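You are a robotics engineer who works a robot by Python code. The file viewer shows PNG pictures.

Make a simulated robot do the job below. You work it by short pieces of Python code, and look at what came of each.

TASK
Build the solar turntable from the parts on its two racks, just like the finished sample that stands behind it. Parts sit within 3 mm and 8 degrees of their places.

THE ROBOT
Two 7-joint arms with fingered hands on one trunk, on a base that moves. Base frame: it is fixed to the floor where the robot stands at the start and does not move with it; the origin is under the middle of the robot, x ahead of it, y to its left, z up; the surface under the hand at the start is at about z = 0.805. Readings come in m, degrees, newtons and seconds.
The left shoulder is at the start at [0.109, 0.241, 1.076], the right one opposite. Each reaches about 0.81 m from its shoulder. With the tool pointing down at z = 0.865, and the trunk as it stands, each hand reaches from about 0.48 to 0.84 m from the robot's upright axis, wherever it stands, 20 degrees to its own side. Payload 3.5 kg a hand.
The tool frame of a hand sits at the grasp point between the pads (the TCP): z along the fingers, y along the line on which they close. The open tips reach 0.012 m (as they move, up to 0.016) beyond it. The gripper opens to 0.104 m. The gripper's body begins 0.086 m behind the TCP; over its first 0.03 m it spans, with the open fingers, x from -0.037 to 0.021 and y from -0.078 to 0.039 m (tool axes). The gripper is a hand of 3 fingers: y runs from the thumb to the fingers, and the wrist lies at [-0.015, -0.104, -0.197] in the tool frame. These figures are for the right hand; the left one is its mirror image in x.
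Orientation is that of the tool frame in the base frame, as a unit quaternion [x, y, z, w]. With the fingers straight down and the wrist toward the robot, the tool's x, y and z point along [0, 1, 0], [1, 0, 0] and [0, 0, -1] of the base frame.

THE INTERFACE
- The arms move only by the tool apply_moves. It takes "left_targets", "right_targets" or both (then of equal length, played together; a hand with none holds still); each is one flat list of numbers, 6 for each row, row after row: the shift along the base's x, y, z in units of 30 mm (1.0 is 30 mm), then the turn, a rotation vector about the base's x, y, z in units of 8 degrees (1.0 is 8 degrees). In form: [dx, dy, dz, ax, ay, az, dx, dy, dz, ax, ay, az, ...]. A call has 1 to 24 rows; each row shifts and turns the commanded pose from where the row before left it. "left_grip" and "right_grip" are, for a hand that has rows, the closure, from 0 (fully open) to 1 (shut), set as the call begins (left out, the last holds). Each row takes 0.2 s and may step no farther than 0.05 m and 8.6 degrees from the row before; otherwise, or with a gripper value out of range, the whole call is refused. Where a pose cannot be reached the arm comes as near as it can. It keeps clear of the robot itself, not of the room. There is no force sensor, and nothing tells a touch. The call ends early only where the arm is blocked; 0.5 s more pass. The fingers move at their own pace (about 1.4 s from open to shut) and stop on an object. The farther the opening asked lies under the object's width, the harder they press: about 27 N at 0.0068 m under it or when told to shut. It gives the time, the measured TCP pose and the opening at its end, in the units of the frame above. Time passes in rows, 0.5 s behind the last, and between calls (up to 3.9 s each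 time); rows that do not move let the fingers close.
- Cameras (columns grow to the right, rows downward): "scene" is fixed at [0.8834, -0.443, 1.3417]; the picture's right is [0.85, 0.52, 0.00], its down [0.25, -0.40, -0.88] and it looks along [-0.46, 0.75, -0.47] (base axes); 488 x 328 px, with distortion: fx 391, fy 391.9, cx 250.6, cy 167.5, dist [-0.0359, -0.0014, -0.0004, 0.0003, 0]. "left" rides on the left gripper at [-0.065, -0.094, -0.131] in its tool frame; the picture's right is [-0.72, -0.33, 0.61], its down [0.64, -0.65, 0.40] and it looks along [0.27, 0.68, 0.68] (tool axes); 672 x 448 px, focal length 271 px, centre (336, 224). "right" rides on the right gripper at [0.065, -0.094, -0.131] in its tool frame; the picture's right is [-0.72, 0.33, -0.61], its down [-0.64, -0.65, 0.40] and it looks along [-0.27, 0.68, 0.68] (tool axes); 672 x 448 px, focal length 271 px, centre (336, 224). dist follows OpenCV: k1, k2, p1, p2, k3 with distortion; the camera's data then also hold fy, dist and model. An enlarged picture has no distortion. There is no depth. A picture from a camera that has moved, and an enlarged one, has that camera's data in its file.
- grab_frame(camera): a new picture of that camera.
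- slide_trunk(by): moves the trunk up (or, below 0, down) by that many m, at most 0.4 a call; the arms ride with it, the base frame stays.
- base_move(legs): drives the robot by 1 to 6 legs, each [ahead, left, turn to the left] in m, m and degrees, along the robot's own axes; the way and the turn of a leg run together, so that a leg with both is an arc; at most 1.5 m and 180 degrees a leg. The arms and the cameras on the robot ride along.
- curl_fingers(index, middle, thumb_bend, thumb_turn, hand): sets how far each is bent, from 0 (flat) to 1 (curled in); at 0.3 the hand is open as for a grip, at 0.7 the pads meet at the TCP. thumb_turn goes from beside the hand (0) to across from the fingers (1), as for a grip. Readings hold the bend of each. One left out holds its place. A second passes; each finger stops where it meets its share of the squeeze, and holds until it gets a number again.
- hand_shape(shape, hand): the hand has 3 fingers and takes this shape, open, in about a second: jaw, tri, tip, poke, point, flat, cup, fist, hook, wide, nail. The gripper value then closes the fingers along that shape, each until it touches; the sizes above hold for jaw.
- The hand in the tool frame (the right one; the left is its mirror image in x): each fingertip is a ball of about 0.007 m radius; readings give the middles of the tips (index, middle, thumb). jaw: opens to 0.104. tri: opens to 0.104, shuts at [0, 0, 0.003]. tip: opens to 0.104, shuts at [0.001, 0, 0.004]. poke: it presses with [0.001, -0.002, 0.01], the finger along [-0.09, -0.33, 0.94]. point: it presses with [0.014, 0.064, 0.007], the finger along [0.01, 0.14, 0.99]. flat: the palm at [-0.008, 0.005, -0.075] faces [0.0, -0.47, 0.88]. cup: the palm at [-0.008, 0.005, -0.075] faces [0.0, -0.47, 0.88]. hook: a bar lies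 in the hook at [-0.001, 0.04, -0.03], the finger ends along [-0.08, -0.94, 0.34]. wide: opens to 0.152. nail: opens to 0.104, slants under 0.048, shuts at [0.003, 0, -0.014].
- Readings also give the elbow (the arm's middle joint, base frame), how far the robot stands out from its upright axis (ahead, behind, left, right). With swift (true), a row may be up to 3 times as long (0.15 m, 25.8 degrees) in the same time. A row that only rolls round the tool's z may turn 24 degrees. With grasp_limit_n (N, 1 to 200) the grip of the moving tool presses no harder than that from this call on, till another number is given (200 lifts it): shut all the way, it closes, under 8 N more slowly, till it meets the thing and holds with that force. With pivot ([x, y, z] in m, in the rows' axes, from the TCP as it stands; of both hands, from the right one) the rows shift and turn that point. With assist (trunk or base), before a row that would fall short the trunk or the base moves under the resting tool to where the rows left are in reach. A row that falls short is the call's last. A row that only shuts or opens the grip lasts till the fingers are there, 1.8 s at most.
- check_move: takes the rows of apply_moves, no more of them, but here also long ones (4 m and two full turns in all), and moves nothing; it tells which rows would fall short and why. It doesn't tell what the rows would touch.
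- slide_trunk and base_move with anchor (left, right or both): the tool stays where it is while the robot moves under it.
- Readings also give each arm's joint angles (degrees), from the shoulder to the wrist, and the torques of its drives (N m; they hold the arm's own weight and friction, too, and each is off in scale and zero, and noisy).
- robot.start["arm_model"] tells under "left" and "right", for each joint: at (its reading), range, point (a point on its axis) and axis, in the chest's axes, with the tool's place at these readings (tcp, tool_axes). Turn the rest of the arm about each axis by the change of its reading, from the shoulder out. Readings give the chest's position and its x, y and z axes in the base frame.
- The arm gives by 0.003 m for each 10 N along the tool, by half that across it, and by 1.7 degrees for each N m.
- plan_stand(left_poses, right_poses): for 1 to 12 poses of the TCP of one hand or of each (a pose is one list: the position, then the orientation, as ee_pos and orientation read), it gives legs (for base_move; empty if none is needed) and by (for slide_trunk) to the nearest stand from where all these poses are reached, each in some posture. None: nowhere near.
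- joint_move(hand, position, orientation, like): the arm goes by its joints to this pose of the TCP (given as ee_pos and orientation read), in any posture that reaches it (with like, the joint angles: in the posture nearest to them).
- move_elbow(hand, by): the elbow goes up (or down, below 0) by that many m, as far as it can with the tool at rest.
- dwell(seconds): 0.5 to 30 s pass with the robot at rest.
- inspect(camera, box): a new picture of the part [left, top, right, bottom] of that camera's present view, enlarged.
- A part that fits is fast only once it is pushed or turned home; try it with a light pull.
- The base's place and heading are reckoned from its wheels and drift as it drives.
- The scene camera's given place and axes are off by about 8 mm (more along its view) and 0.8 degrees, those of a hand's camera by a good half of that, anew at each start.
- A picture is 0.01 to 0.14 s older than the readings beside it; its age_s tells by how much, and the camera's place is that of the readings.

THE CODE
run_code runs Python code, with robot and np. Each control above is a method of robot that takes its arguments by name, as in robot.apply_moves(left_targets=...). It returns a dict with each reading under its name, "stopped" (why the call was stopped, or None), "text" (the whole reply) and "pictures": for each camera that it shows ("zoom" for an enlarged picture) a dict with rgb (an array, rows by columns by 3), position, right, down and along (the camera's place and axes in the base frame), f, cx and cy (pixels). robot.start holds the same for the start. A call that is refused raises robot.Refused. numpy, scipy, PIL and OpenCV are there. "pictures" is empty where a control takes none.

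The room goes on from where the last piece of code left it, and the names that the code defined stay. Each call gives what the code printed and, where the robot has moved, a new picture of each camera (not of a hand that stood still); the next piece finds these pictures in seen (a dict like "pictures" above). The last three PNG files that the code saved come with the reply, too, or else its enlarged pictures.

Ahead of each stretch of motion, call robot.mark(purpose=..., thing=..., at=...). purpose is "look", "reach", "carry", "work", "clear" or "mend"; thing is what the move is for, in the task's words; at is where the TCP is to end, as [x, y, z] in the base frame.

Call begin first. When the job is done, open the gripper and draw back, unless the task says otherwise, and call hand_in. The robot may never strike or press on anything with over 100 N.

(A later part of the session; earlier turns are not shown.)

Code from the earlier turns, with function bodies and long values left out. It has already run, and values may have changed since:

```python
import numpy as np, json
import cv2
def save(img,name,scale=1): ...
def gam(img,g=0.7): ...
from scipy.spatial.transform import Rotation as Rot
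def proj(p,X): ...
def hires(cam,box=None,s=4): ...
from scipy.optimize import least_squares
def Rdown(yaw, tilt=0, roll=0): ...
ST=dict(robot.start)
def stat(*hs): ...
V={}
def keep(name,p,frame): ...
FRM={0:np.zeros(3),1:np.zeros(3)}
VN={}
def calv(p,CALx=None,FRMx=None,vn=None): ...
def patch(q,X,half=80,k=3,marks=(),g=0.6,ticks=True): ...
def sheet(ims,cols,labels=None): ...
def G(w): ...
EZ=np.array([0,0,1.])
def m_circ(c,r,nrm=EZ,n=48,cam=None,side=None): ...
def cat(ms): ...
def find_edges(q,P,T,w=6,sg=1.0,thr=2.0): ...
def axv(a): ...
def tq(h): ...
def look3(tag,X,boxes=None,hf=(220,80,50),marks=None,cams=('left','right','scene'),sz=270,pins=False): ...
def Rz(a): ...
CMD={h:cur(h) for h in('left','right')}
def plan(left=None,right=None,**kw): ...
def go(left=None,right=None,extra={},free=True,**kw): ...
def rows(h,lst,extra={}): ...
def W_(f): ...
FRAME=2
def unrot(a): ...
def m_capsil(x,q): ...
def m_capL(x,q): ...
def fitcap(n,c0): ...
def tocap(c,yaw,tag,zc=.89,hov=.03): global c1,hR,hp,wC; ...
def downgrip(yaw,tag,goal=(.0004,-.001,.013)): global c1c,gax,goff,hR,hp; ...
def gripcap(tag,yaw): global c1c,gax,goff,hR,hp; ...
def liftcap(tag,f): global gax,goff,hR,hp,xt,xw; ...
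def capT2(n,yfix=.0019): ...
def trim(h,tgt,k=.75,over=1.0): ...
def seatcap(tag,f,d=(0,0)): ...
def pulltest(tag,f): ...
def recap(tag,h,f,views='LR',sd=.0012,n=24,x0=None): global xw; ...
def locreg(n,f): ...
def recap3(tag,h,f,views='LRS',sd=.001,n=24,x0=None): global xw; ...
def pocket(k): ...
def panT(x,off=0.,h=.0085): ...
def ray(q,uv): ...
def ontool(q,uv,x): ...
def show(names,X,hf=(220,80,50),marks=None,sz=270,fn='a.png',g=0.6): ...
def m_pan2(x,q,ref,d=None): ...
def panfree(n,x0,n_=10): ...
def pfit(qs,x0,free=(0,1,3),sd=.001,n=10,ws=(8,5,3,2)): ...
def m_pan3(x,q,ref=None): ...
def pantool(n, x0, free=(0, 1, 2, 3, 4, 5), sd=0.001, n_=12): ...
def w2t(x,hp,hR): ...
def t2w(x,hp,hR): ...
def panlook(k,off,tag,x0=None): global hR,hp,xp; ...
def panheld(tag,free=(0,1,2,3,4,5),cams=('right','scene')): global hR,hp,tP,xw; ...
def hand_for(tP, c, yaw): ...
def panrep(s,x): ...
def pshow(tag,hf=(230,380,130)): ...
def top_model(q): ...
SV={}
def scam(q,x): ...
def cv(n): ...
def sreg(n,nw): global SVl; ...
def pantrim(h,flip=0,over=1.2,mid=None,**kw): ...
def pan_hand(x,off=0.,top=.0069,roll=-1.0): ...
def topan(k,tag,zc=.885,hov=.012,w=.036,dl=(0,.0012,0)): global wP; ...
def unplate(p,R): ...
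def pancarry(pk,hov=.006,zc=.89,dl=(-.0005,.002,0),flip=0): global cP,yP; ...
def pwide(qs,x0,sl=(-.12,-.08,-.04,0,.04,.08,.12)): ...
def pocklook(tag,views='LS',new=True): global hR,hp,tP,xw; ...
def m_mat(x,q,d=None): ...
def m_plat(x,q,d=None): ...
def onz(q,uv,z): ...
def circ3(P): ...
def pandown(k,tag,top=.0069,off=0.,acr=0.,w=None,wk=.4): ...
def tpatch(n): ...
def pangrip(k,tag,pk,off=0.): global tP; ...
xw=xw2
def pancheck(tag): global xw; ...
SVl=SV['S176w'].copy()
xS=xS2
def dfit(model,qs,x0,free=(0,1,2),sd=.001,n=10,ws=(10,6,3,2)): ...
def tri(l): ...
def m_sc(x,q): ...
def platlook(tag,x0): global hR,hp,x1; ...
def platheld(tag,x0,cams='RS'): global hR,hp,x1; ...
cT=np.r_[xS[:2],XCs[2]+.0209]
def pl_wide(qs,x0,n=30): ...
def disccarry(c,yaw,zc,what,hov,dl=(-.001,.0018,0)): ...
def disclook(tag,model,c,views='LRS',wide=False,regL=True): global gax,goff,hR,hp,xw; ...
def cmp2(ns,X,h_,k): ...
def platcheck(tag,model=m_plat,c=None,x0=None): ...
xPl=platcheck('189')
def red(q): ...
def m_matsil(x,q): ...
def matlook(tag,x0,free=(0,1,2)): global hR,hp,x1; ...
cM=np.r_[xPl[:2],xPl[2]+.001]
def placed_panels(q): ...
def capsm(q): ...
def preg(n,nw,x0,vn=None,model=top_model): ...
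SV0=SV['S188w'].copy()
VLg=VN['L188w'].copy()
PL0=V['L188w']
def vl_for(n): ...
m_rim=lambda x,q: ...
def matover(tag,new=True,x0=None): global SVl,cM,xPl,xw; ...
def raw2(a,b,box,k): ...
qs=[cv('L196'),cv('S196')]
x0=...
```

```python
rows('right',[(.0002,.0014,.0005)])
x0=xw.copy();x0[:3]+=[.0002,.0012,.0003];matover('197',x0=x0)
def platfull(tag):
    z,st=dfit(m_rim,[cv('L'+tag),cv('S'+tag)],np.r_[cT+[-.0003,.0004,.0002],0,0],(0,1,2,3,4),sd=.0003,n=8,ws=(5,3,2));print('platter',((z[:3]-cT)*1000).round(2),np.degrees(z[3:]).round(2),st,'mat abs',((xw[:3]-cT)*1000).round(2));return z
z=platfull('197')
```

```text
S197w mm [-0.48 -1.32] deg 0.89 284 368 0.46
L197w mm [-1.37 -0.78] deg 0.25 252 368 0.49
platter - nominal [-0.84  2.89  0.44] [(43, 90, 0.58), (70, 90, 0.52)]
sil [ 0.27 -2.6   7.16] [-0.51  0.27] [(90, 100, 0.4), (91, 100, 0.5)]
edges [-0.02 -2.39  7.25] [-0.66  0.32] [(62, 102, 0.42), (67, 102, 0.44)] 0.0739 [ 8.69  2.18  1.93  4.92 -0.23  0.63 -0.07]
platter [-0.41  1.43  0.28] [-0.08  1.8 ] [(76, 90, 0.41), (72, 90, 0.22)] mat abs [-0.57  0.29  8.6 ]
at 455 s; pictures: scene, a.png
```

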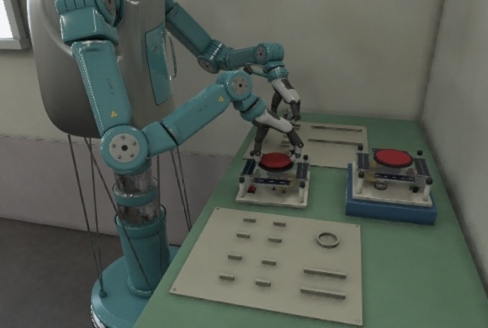

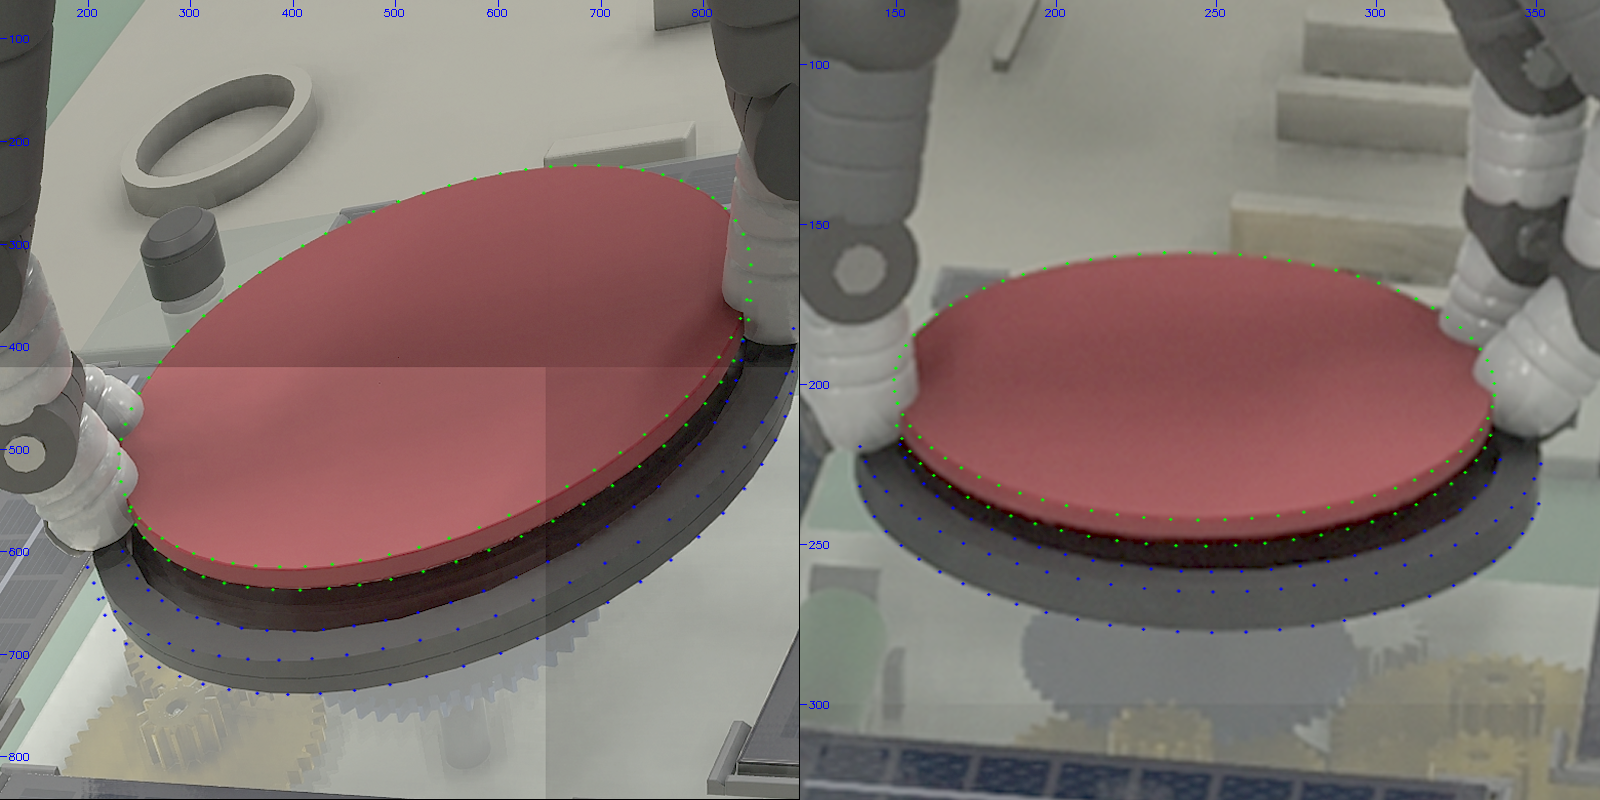

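```python
rows('right',[(0,0,.0016)])
xPl=np.r_[cT+[-.0004,.0004,.0002],0,0]
x0=xw.copy();x0[:3]+=[0,0,.001];matover('198',x0=x0);z=platfull('198')
```

```text
S198w mm [-0.5  -1.31] deg 0.89 287 368 0.47
L198w mm [-1.32 -0.69] deg 0.25 252 368 0.49
platter - nominal [-0.47  0.42  0.22] [(73, 90, 0.36), (67, 90, 0.18)]
sil [0.54 0.63 8.8 ] [0.23 0.22] [(89, 100, 0.42), (87, 100, 0.55)]
edges [0.18 0.85 8.91] [0.04 0.26] [(61, 102, 0.45), (68, 102, 0.46)] 0.0716 [ 8.29  2.77  2.1   5.42 -0.28  0.63 -0.05]
platter [-0.46  0.42  0.22] [-0.02 -0.01] [(73, 90, 0.36), (67, 90, 0.18)] mat abs [ 0.07  1.05 10.03]
at 456 s; pictures: scene, a.png
```

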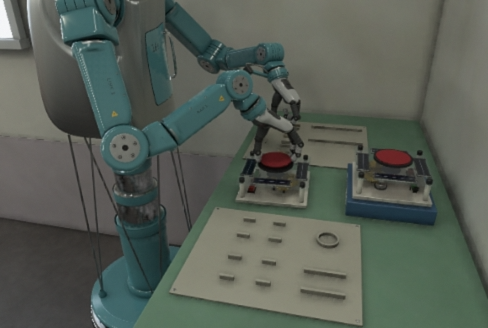

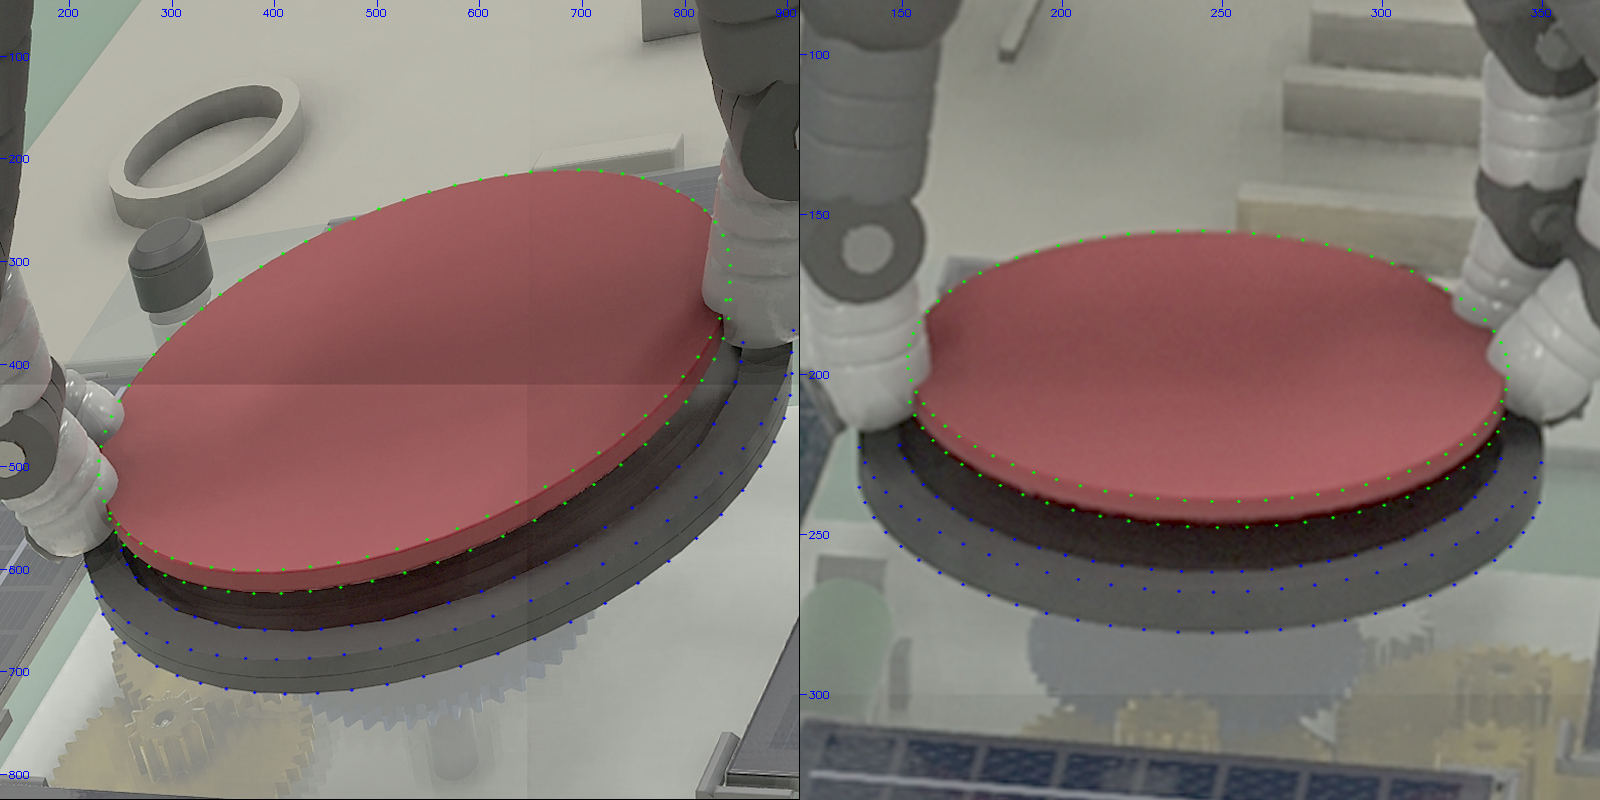

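```python
rows('right',[(-.0001,-.0002,-.0011)])
x0=xw.copy();x0[:3]+=[-.0003,-.0005,-.0007];matover('199',x0=x0);z=platfull('199')
```

```text
S199w mm [-0.49 -1.32] deg 0.89 281 368 0.46
L199w mm [-1.35 -0.77] deg 0.25 251 368 0.49
platter - nominal [-0.46  0.39  0.23] [(71, 90, 0.36), (65, 90, 0.18)]
sil [0.31 0.35 8.43] [0.23 0.2 ] [(91, 100, 0.38), (92, 100, 0.52)]
edges [-0.01  0.58  8.52] [0.06 0.27] [(61, 102, 0.42), (71, 102, 0.47)] 0.0716 [ 8.28  2.3   1.9   4.82 -0.31  0.72 -0.08]
platter [-0.44  0.37  0.22] [-0.02  0.04] [(71, 90, 0.36), (65, 90, 0.18)] mat abs [-0.15  0.74  9.66]
at 456 s; pictures: scene, a.png
```

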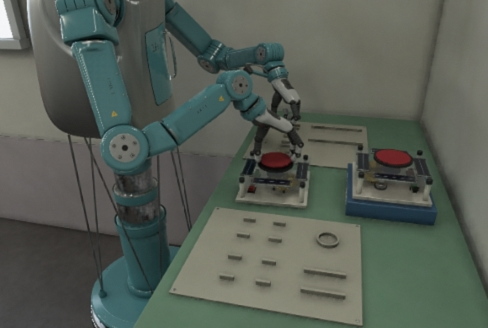

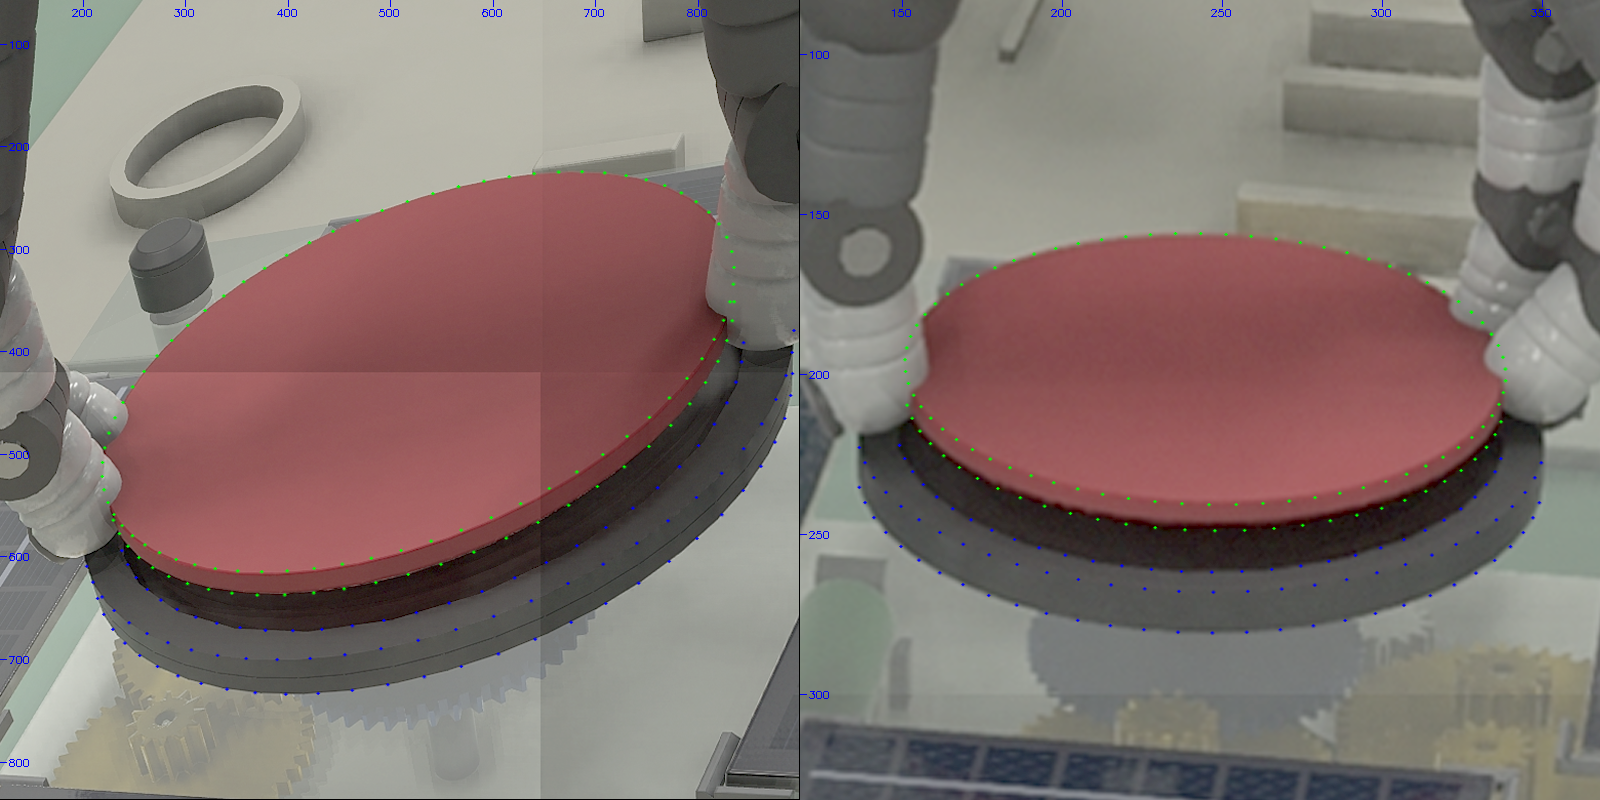

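```python
rows('right',[(0,0,0)],extra={'right_grip':G(.0785)})
print(ST['right_width'],ST['right_fingertips'])
look3('200',cM+EZ*.004,boxes={'scene':(40,34),'left':(84,74)},cams=('left','scene'))
SV['S200']=SV['S199'];VN['L200']=vl_for('L200');SV['L200']=SV['L199']
qs=[cv('L200'),cv('S200')]
for zz in(.008,.003,0):
    y,st=dfit(m_matsil,[red(q) for q in qs],np.r_[cM+EZ*zz,0,0],(0,1,2,3,4),sd=.001,n=4,ws=(20,10,5,3,2));print('sil',((y[:3]-cM)*1000).round(2),np.degrees(y[3:]).round(2),st)
save(sheet([patch(q,cM+EZ*.003,h_,400/h_,g=.5) for q,h_ in zip(qs,(390,125))],2),'a.png')
```

```text
0.0782 [[0.0063, 0.0461, 0.004], [-0.0107, 0.0468, 0.0039], [-0.0001, -0.0473, 0.0033]]
sil [ 0.71 -1.21  2.1 ] [-0.71  1.16] [(26, 100, 0.65), (100, 100, 0.3)]
sil [ 0.85 -0.95  0.32] [ 1.35 -1.03] [(74, 100, 0.51), (52, 100, 0.6)]
sil [-1.07  1.77  0.29] [-0.53  1.07] [(56, 100, 0.5), (100, 100, 0.27)]
at 457 s; pictures: scene, right, a.png
```

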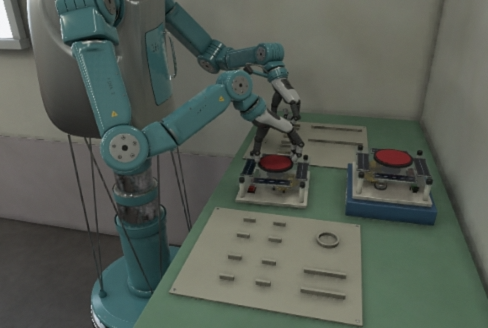

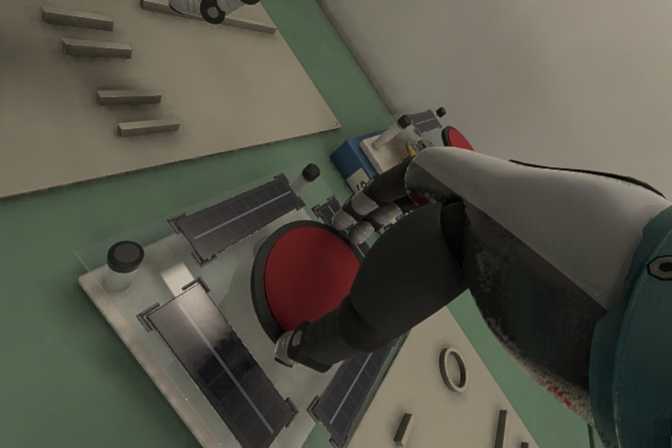

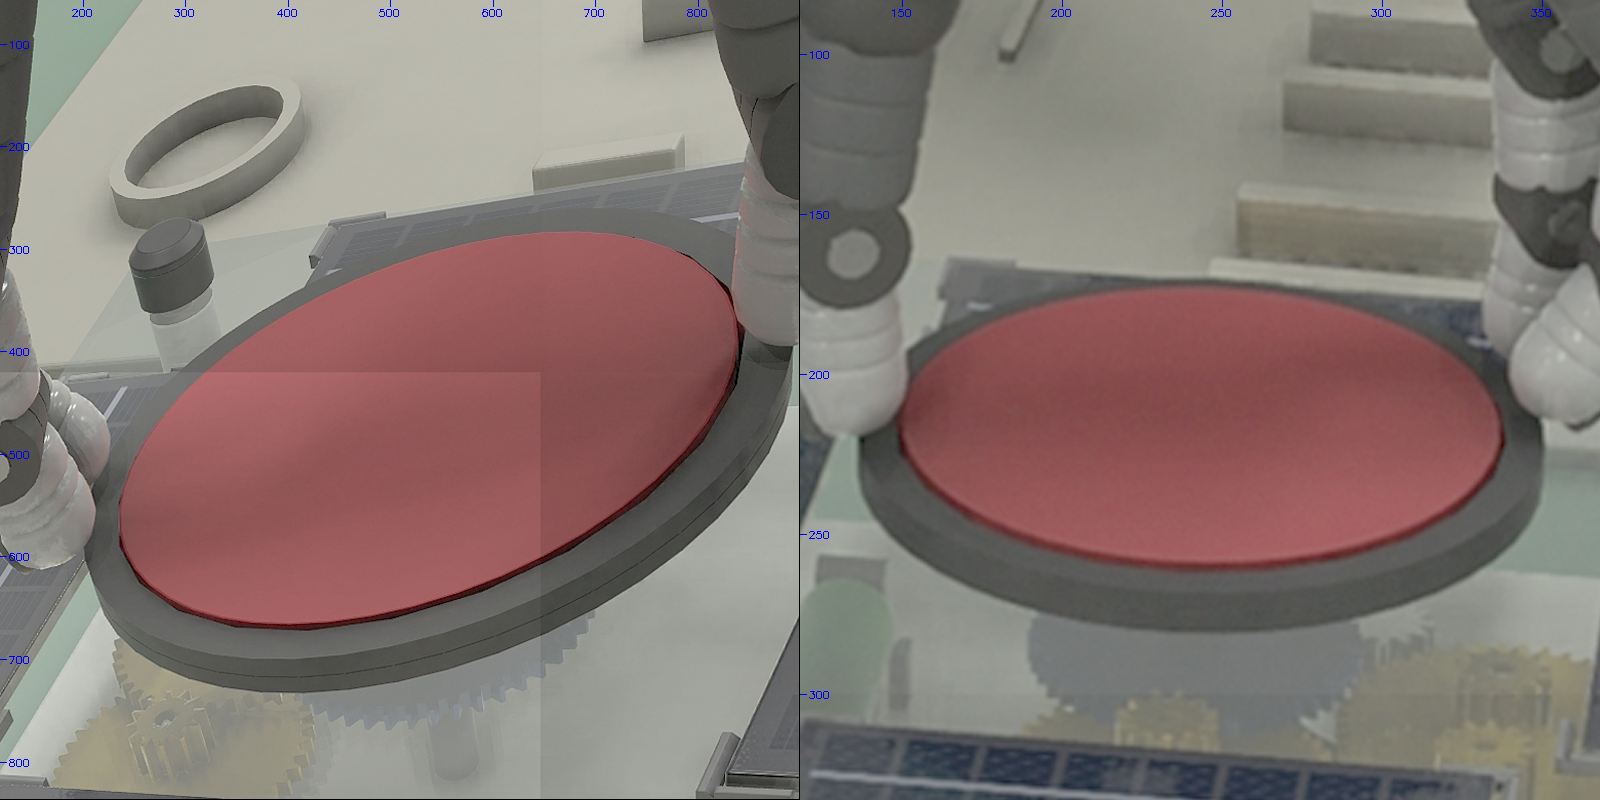

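```python
m_mtop=lambda x,q:m_circ(x[:3],.04,axv(x[3:]),96)
y,st=dfit(m_mtop,qs,np.r_[cM,0,0],(0,1,2,3,4),sd=.0004,n=12,ws=(5,3,2));print('mat top - (rim+1)',((y[:3]-cM)*1000).round(2),np.degrees(y[3:]).round(2),st,'over cover',(y[2]-W_('P1')[2]-.0033)*1000)
z=platfull('200');print('rim over cover',(z[2]-W_('P1')[2]-.0033)*1000)
qL=cv('L178s')
save(sheet([patch(qs[0],(480,640),110,2.7,[(m_mtop(y,qs[0])[0],(0,255,0))],g=.5),patch(qs[1],(245,255),40,7.4,g=.5),patch(cv('S178s'),(305,175),40,7.4,g=.5)],3),'a.png')
```

```text
mat top - (rim+1) [-0.15  0.27 -0.08] [-0.    0.02] [(94, 96, 0.28), (94, 96, 0.21)] over cover 21.999699229521465
platter [-0.34  0.24  0.22] [-0.04  0.03] [(84, 90, 0.39), (80, 90, 0.2)] mat abs [-0.15  0.74  9.66]
rim over cover 21.074822179036747
at 457 s; pictures: a.png
```

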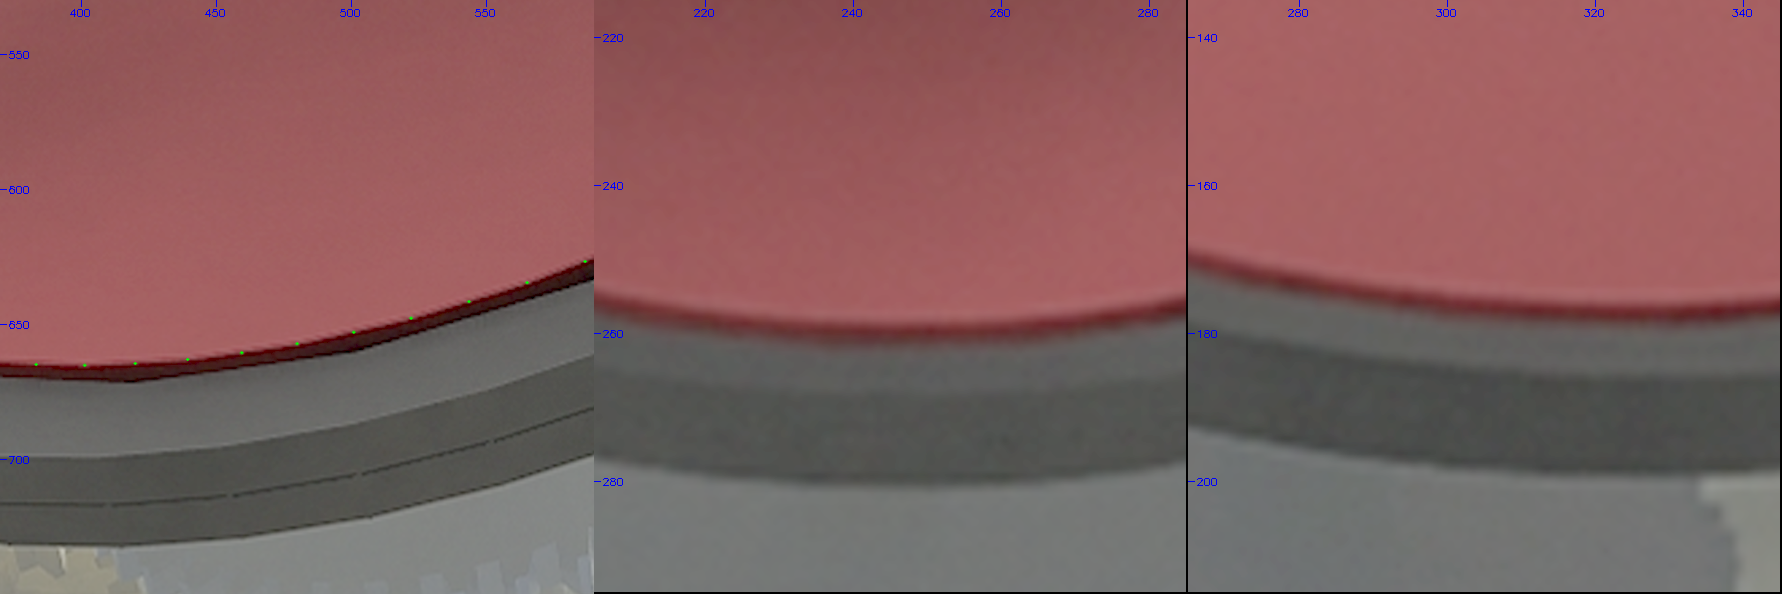

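```python
p0,R0=CMD['right'];pl,Rl=CMD['left']
pr=np.array([.43,.14,.96]);Rr=Rdown(55,0,0)
wr=[(p0+[0,0,.06],R0),(pr,Rr)];wl=[(pl+[-.01,.015,.055],Rl)]
a,n=plan(left=wl,right=wr,acc=.01,vend=.006);t=robot.check_move(**unrot(a))['text'];print(n,t)
if 'every row' in t:
    robot.mark(purpose='clear',thing='solar turntable',at=list(map(float,pr)))
    go(left=wl,right=wr,acc=.01,vend=.006,extra={'right_grip':0.0,'left_grip':0.0})
    stat()
    keep('S201w',hires('scene',[225,135,320,215],6),FRAME);keep('L201w',hires('left',[330,30,620,290],5),FRAME)
    save(gam(V['S201w']['rgb'],.55),'a.png',1.9);save(gam(V['L201w']['rgb'],.55),'b.png',.8)
```

```text
11 every row is in reach
left fingertips at the last pose, as now bent (base frame): [[0.401, 0.533, 0.965], [0.383, 0.555, 0.995], [0.363, 0.542, 0.966]]
right fingertips at the last pose, as now bent (base frame): [[0.452, 0.178, 0.956], [0.466, 0.168, 0.956], [0.403, 0.097, 0.957]]
left 11 rows; err mm [ 0.9 -0.5  0.4] deg [0.25 0.1  0.23] w 0.0975 elbow uv [0.263 0.637 1.049] tq [12.2, 0.13, 3.69, 3.67]
right 11 rows; err mm [ 0.3 -0.3 -2.6] deg [ 0.14  0.08 -0.47] w 0.103 elbow uv [ 0.13  -0.196  1.085] tq [3.08, 5.5, 2.69, 2.33]
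left p [0.3823 0.5397 0.9504] yaw/tilt/roll [-12.55  -0.16 -11.78] w 0.0975 nail elbow [0.0409, 0.6878, 1.0487] q [44.7, 20.5, -45.1, 100.6, 48.7, -74.8, 12.6]
   tips [[-0.0001, 0.0567, 0.0031], [0.0085, -0.0046, -0.0475], [-0.0004, -0.0593, 0.0025]] bend [0.31, 0.93, 0.33, 0.97]
right p [0.4303 0.1397 0.9574] yaw/tilt/roll [54.53  0.07  0.14] w 0.103 jaw elbow [0.1866, -0.1429, 1.0848] q [-29.2, 46.6, 30.7, 138.4, 61.2, -71.0, -5.2]
   tips [[0.0058, 0.057, 0.0031], [-0.0108, 0.0591, 0.0041], [-0.0006, -0.0599, 0.0019]] bend [0.31, 0.3, 0.33, 0.98]
at 461 s; pictures: scene, right, left, a.png, b.png
```

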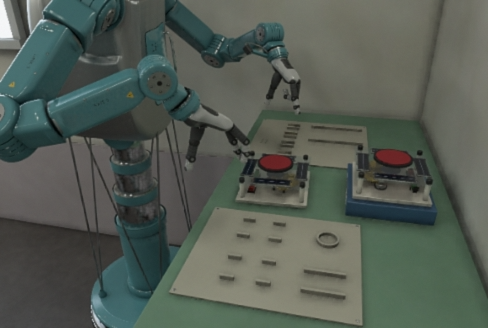

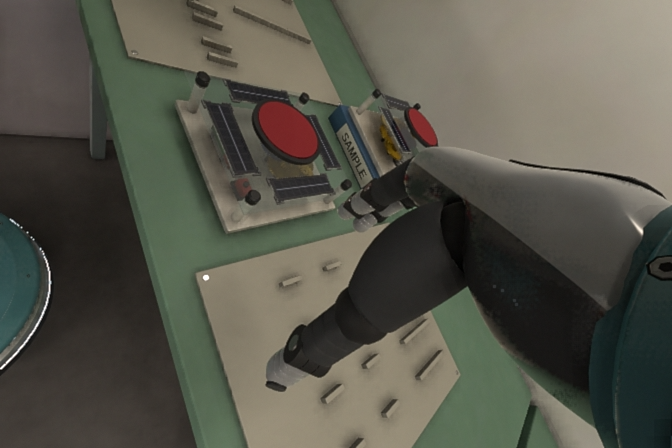

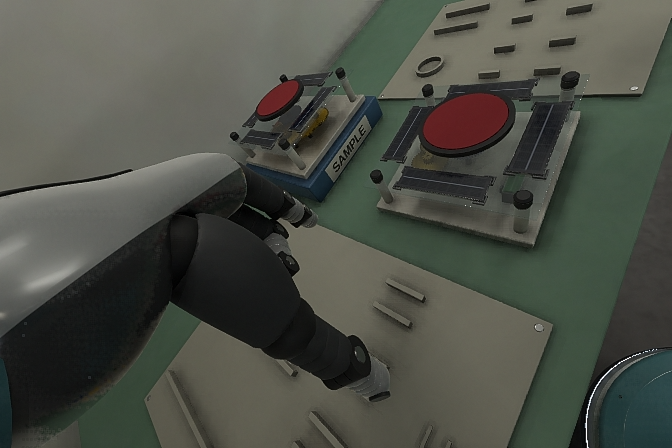

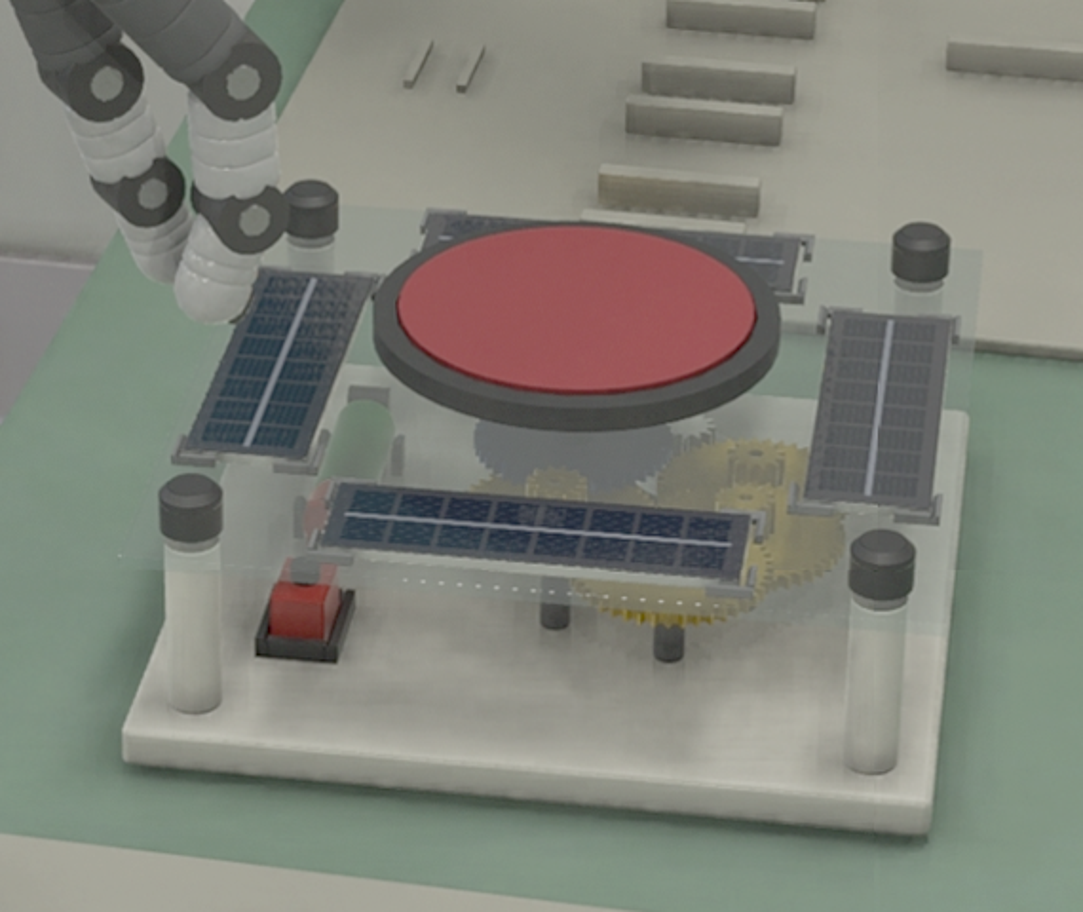

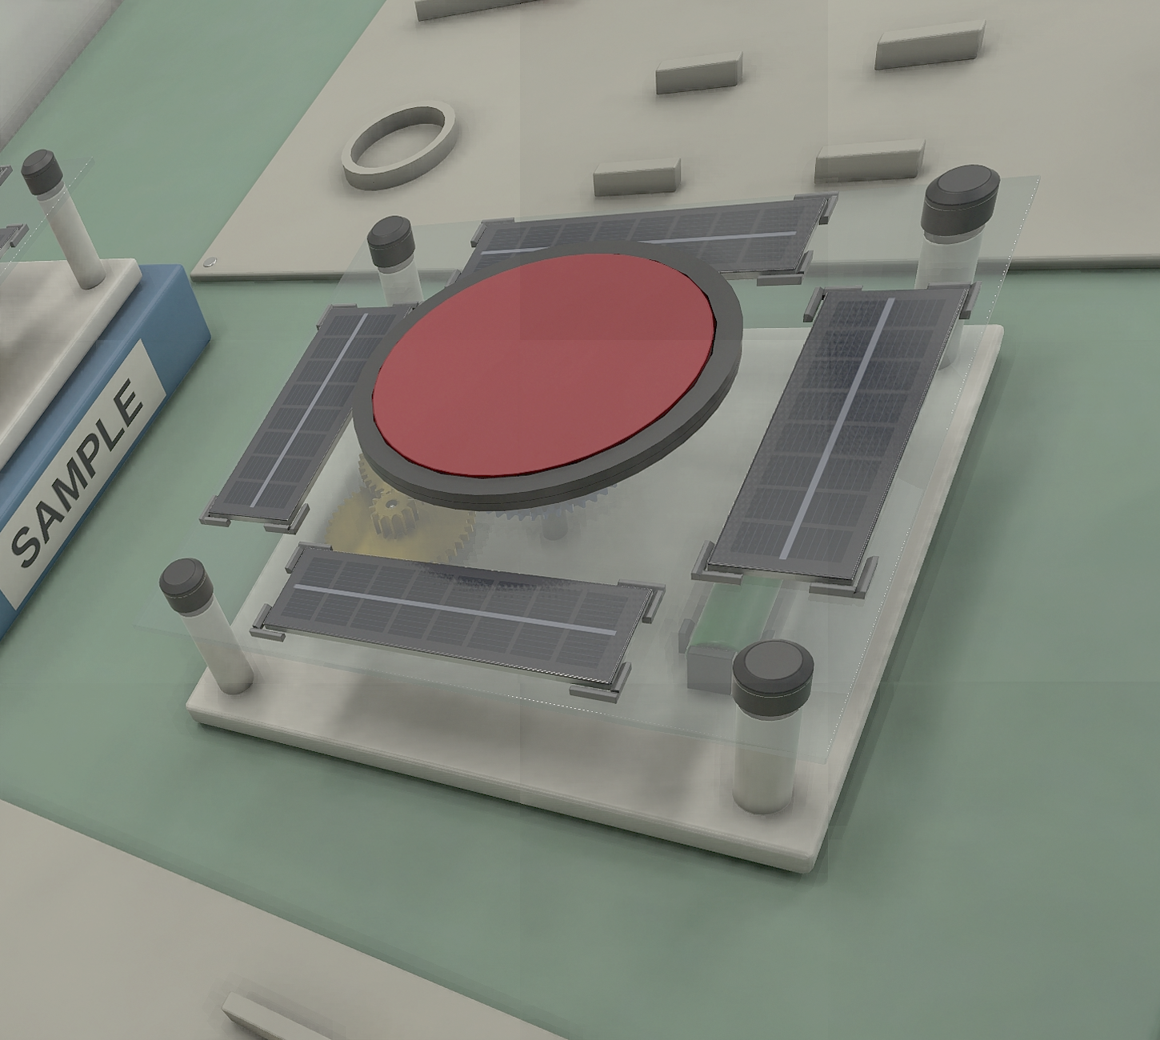

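```python
keep('R201w',hires('right',[165,55,365,240],6),FRAME)
SVl=preg('S201w','S201w',SVl,model=capsm)
for n in('L201w','R201w'):
    SV[n]=SVl.copy();VN.pop(n,None)
    preg(n,n,SVl,np.zeros(6),model=capsm)
    # final 6-dof touch-up on caps and posts
    q0=cv(n);x=np.zeros(6)
    mv=lambda x:dict(q0,position=q0['position']+x[3:],**{k:Rot.from_rotvec(x[:3]).as_matrix()@q0[k] for k in('right','down','along')})
    for w in(8,5,3,2):
        q=mv(x);P,T=capsm(q);e,nn,wt=find_edges(q,P,T,w)
        x=least_squares(lambda x:np.r_[((proj(mv(x),P)-e)*nn).sum(1)*wt,x/.003],x,loss='cauchy',f_scale=max(.7,w/4),x_scale=1e-3).x
    globals()['q'+n[0]+'f']=mv(x);r=((proj(mv(x),P)-e)*nn).sum(1);print(n,((wt>.5)&(abs(r)<1)).sum(),len(r))
qs=[qLf,qRf,cv('S201w')]
for k in('near','far','left','right'):
    cP,yP=pocket(k);x,st=pfit(qs,np.r_[cP+EZ*.003,np.radians(yP),0,0],(0,1,2,3,4,5),sd=.0005,n=6,ws=(5,3,2));panrep(k+' '+str([s[0] for s in st]),x)
for f in('P1','P2','P3','P4'):
    x,st=dfit(lambda x,q:cat([m_capL(x,q),m_capsil(x,q)]),qs,np.r_[W_(f)+EZ*.0033,0,0],(0,1,2),sd=.0003,n=4,ws=(4,3,2));print(f,((x[:3]-W_(f)-EZ*.0033)*1000).round(2))
y,st=dfit(m_mtop,qs,np.r_[cM,0,0],(0,1,2,3,4),sd=.0004,n=6,ws=(5,3,2));print('mat over cover',(y[2]-.8553)*1000,((y[:2]-xS[:2])*1000).round(1),np.degrees(y[3:]).round(2),st)
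z,st=dfit(m_rim,qs,xPl,(0,1,2,3,4),sd=.0004,n=6,ws=(5,3,2));print('rim over cover',(z[2]-.8553)*1000,((z[:2]-xS[:2])*1000).round(1),np.degrees(z[3:]).round(2),st)
save(gam(V['R201w']['rgb'],.55),'a.png',.85)
save(gam(hires('scene',[165,105,440,328],4)['rgb'],.6),'b.png')
```

```text
S201w mm [-0.51 -1.17] deg 0.86 294 368 0.45
L201w mm [ 1.15 -1.36] deg 0.98 243 368 0.54
L201w 266 368
R201w mm [ 0.3  -1.58] deg 0.87 153 368 0.56
R201w 260 368
near [210, 188, 205] across/along/up mm [ 0.47  0.12 -0.29] yaw -0.5 slopes deg [-0.5 -0.1]
far [206, 173, 218] across/along/up mm [ 1.36  0.01 -0.2 ] yaw -0.03 slopes deg [ 0.  -0.1]
left [222, 181, 82] across/along/up mm [-0.05 -0.46 -0.19] yaw -0.15 slopes deg [-0.  -0.1]
right [142, 220, 221] across/along/up mm [ 0.36 -0.3  -0.23] yaw 0.0 slopes deg [-0.4 -0.1]
P1 [-0.01 -0.03  0.  ]
P2 [0.02 0.01 0.01]
P3 [-0.02 -0.01  0.03]
P4 [-0.01  0.02  0.01]
mat over cover 21.922981207656346 [-0.6  0.6] [ 0.   -0.02] [(96, 96, 0.23), (96, 96, 0.18), (96, 96, 0.23)]
rim over cover 20.977659586040698 [-0.3  0.1] [-0.03  0.  ] [(87, 90, 0.36), (85, 90, 0.38), (88, 90, 0.25)]
at 466 s; pictures: a.png, b.png
```

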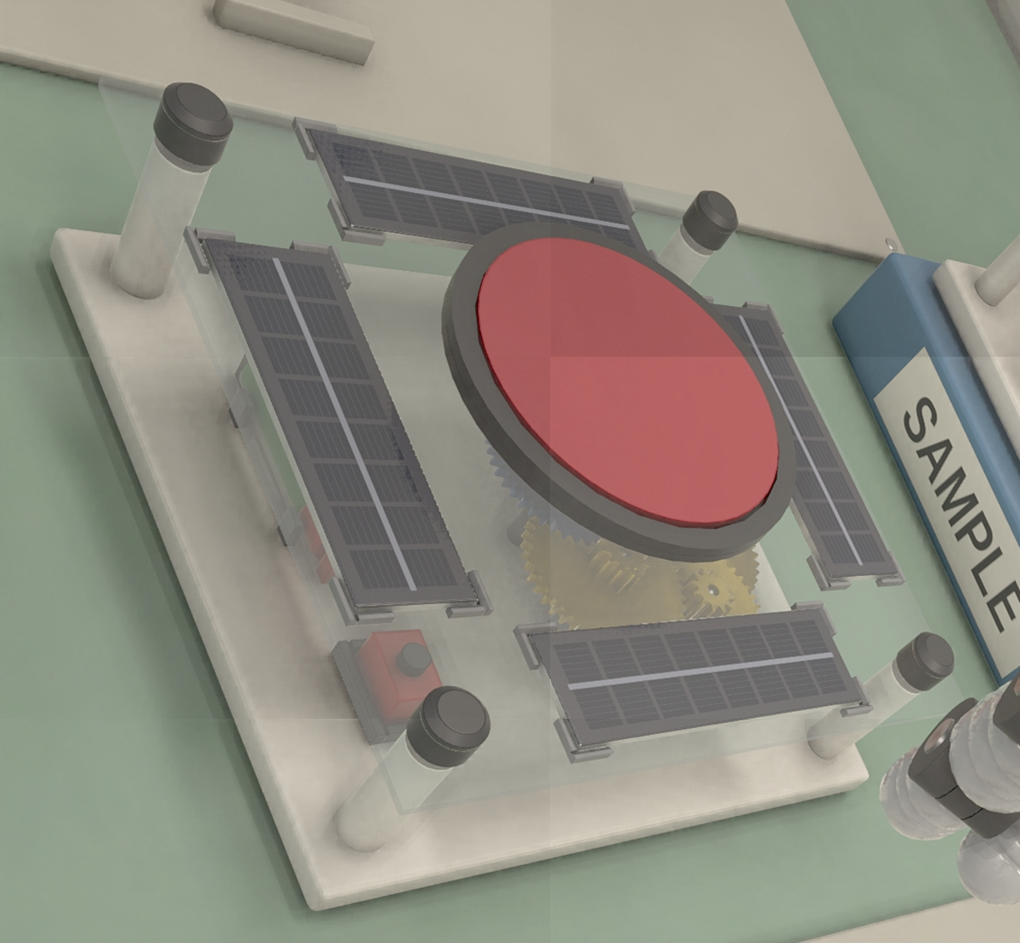

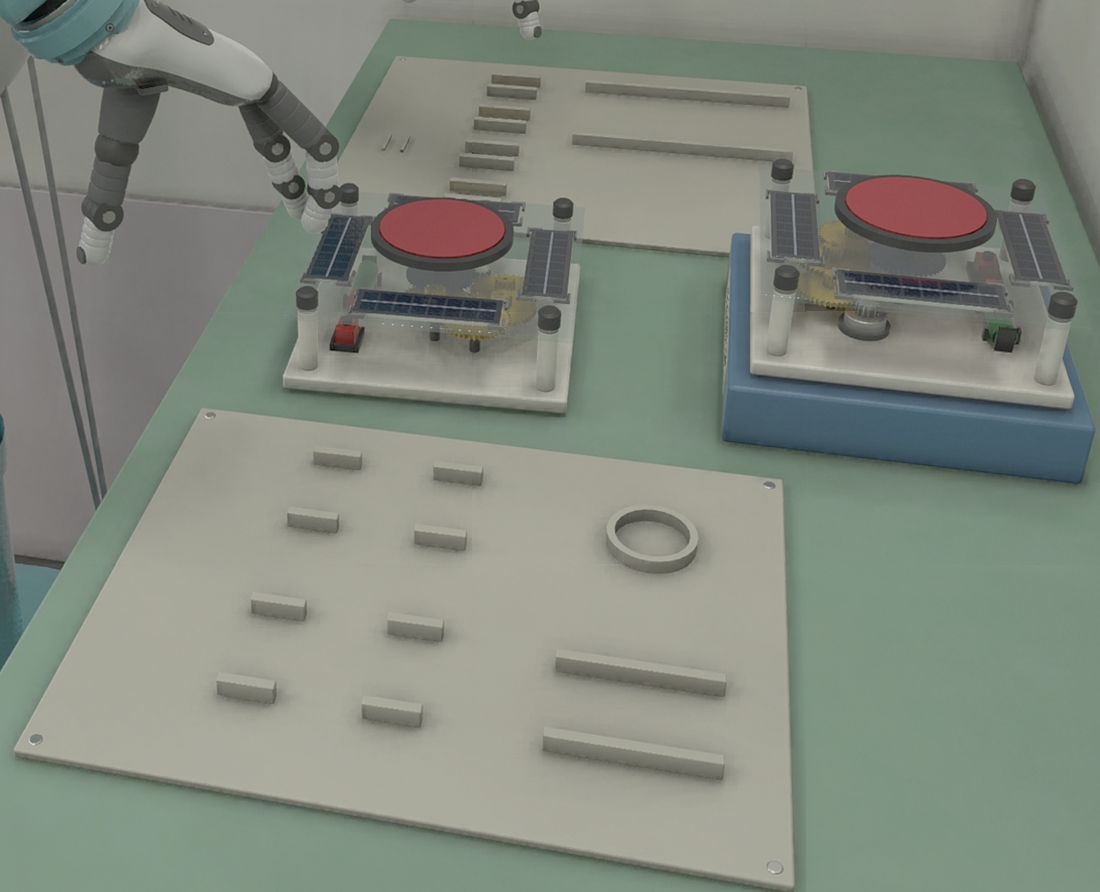

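Request:
hand_in()

```text
Handed in.
```

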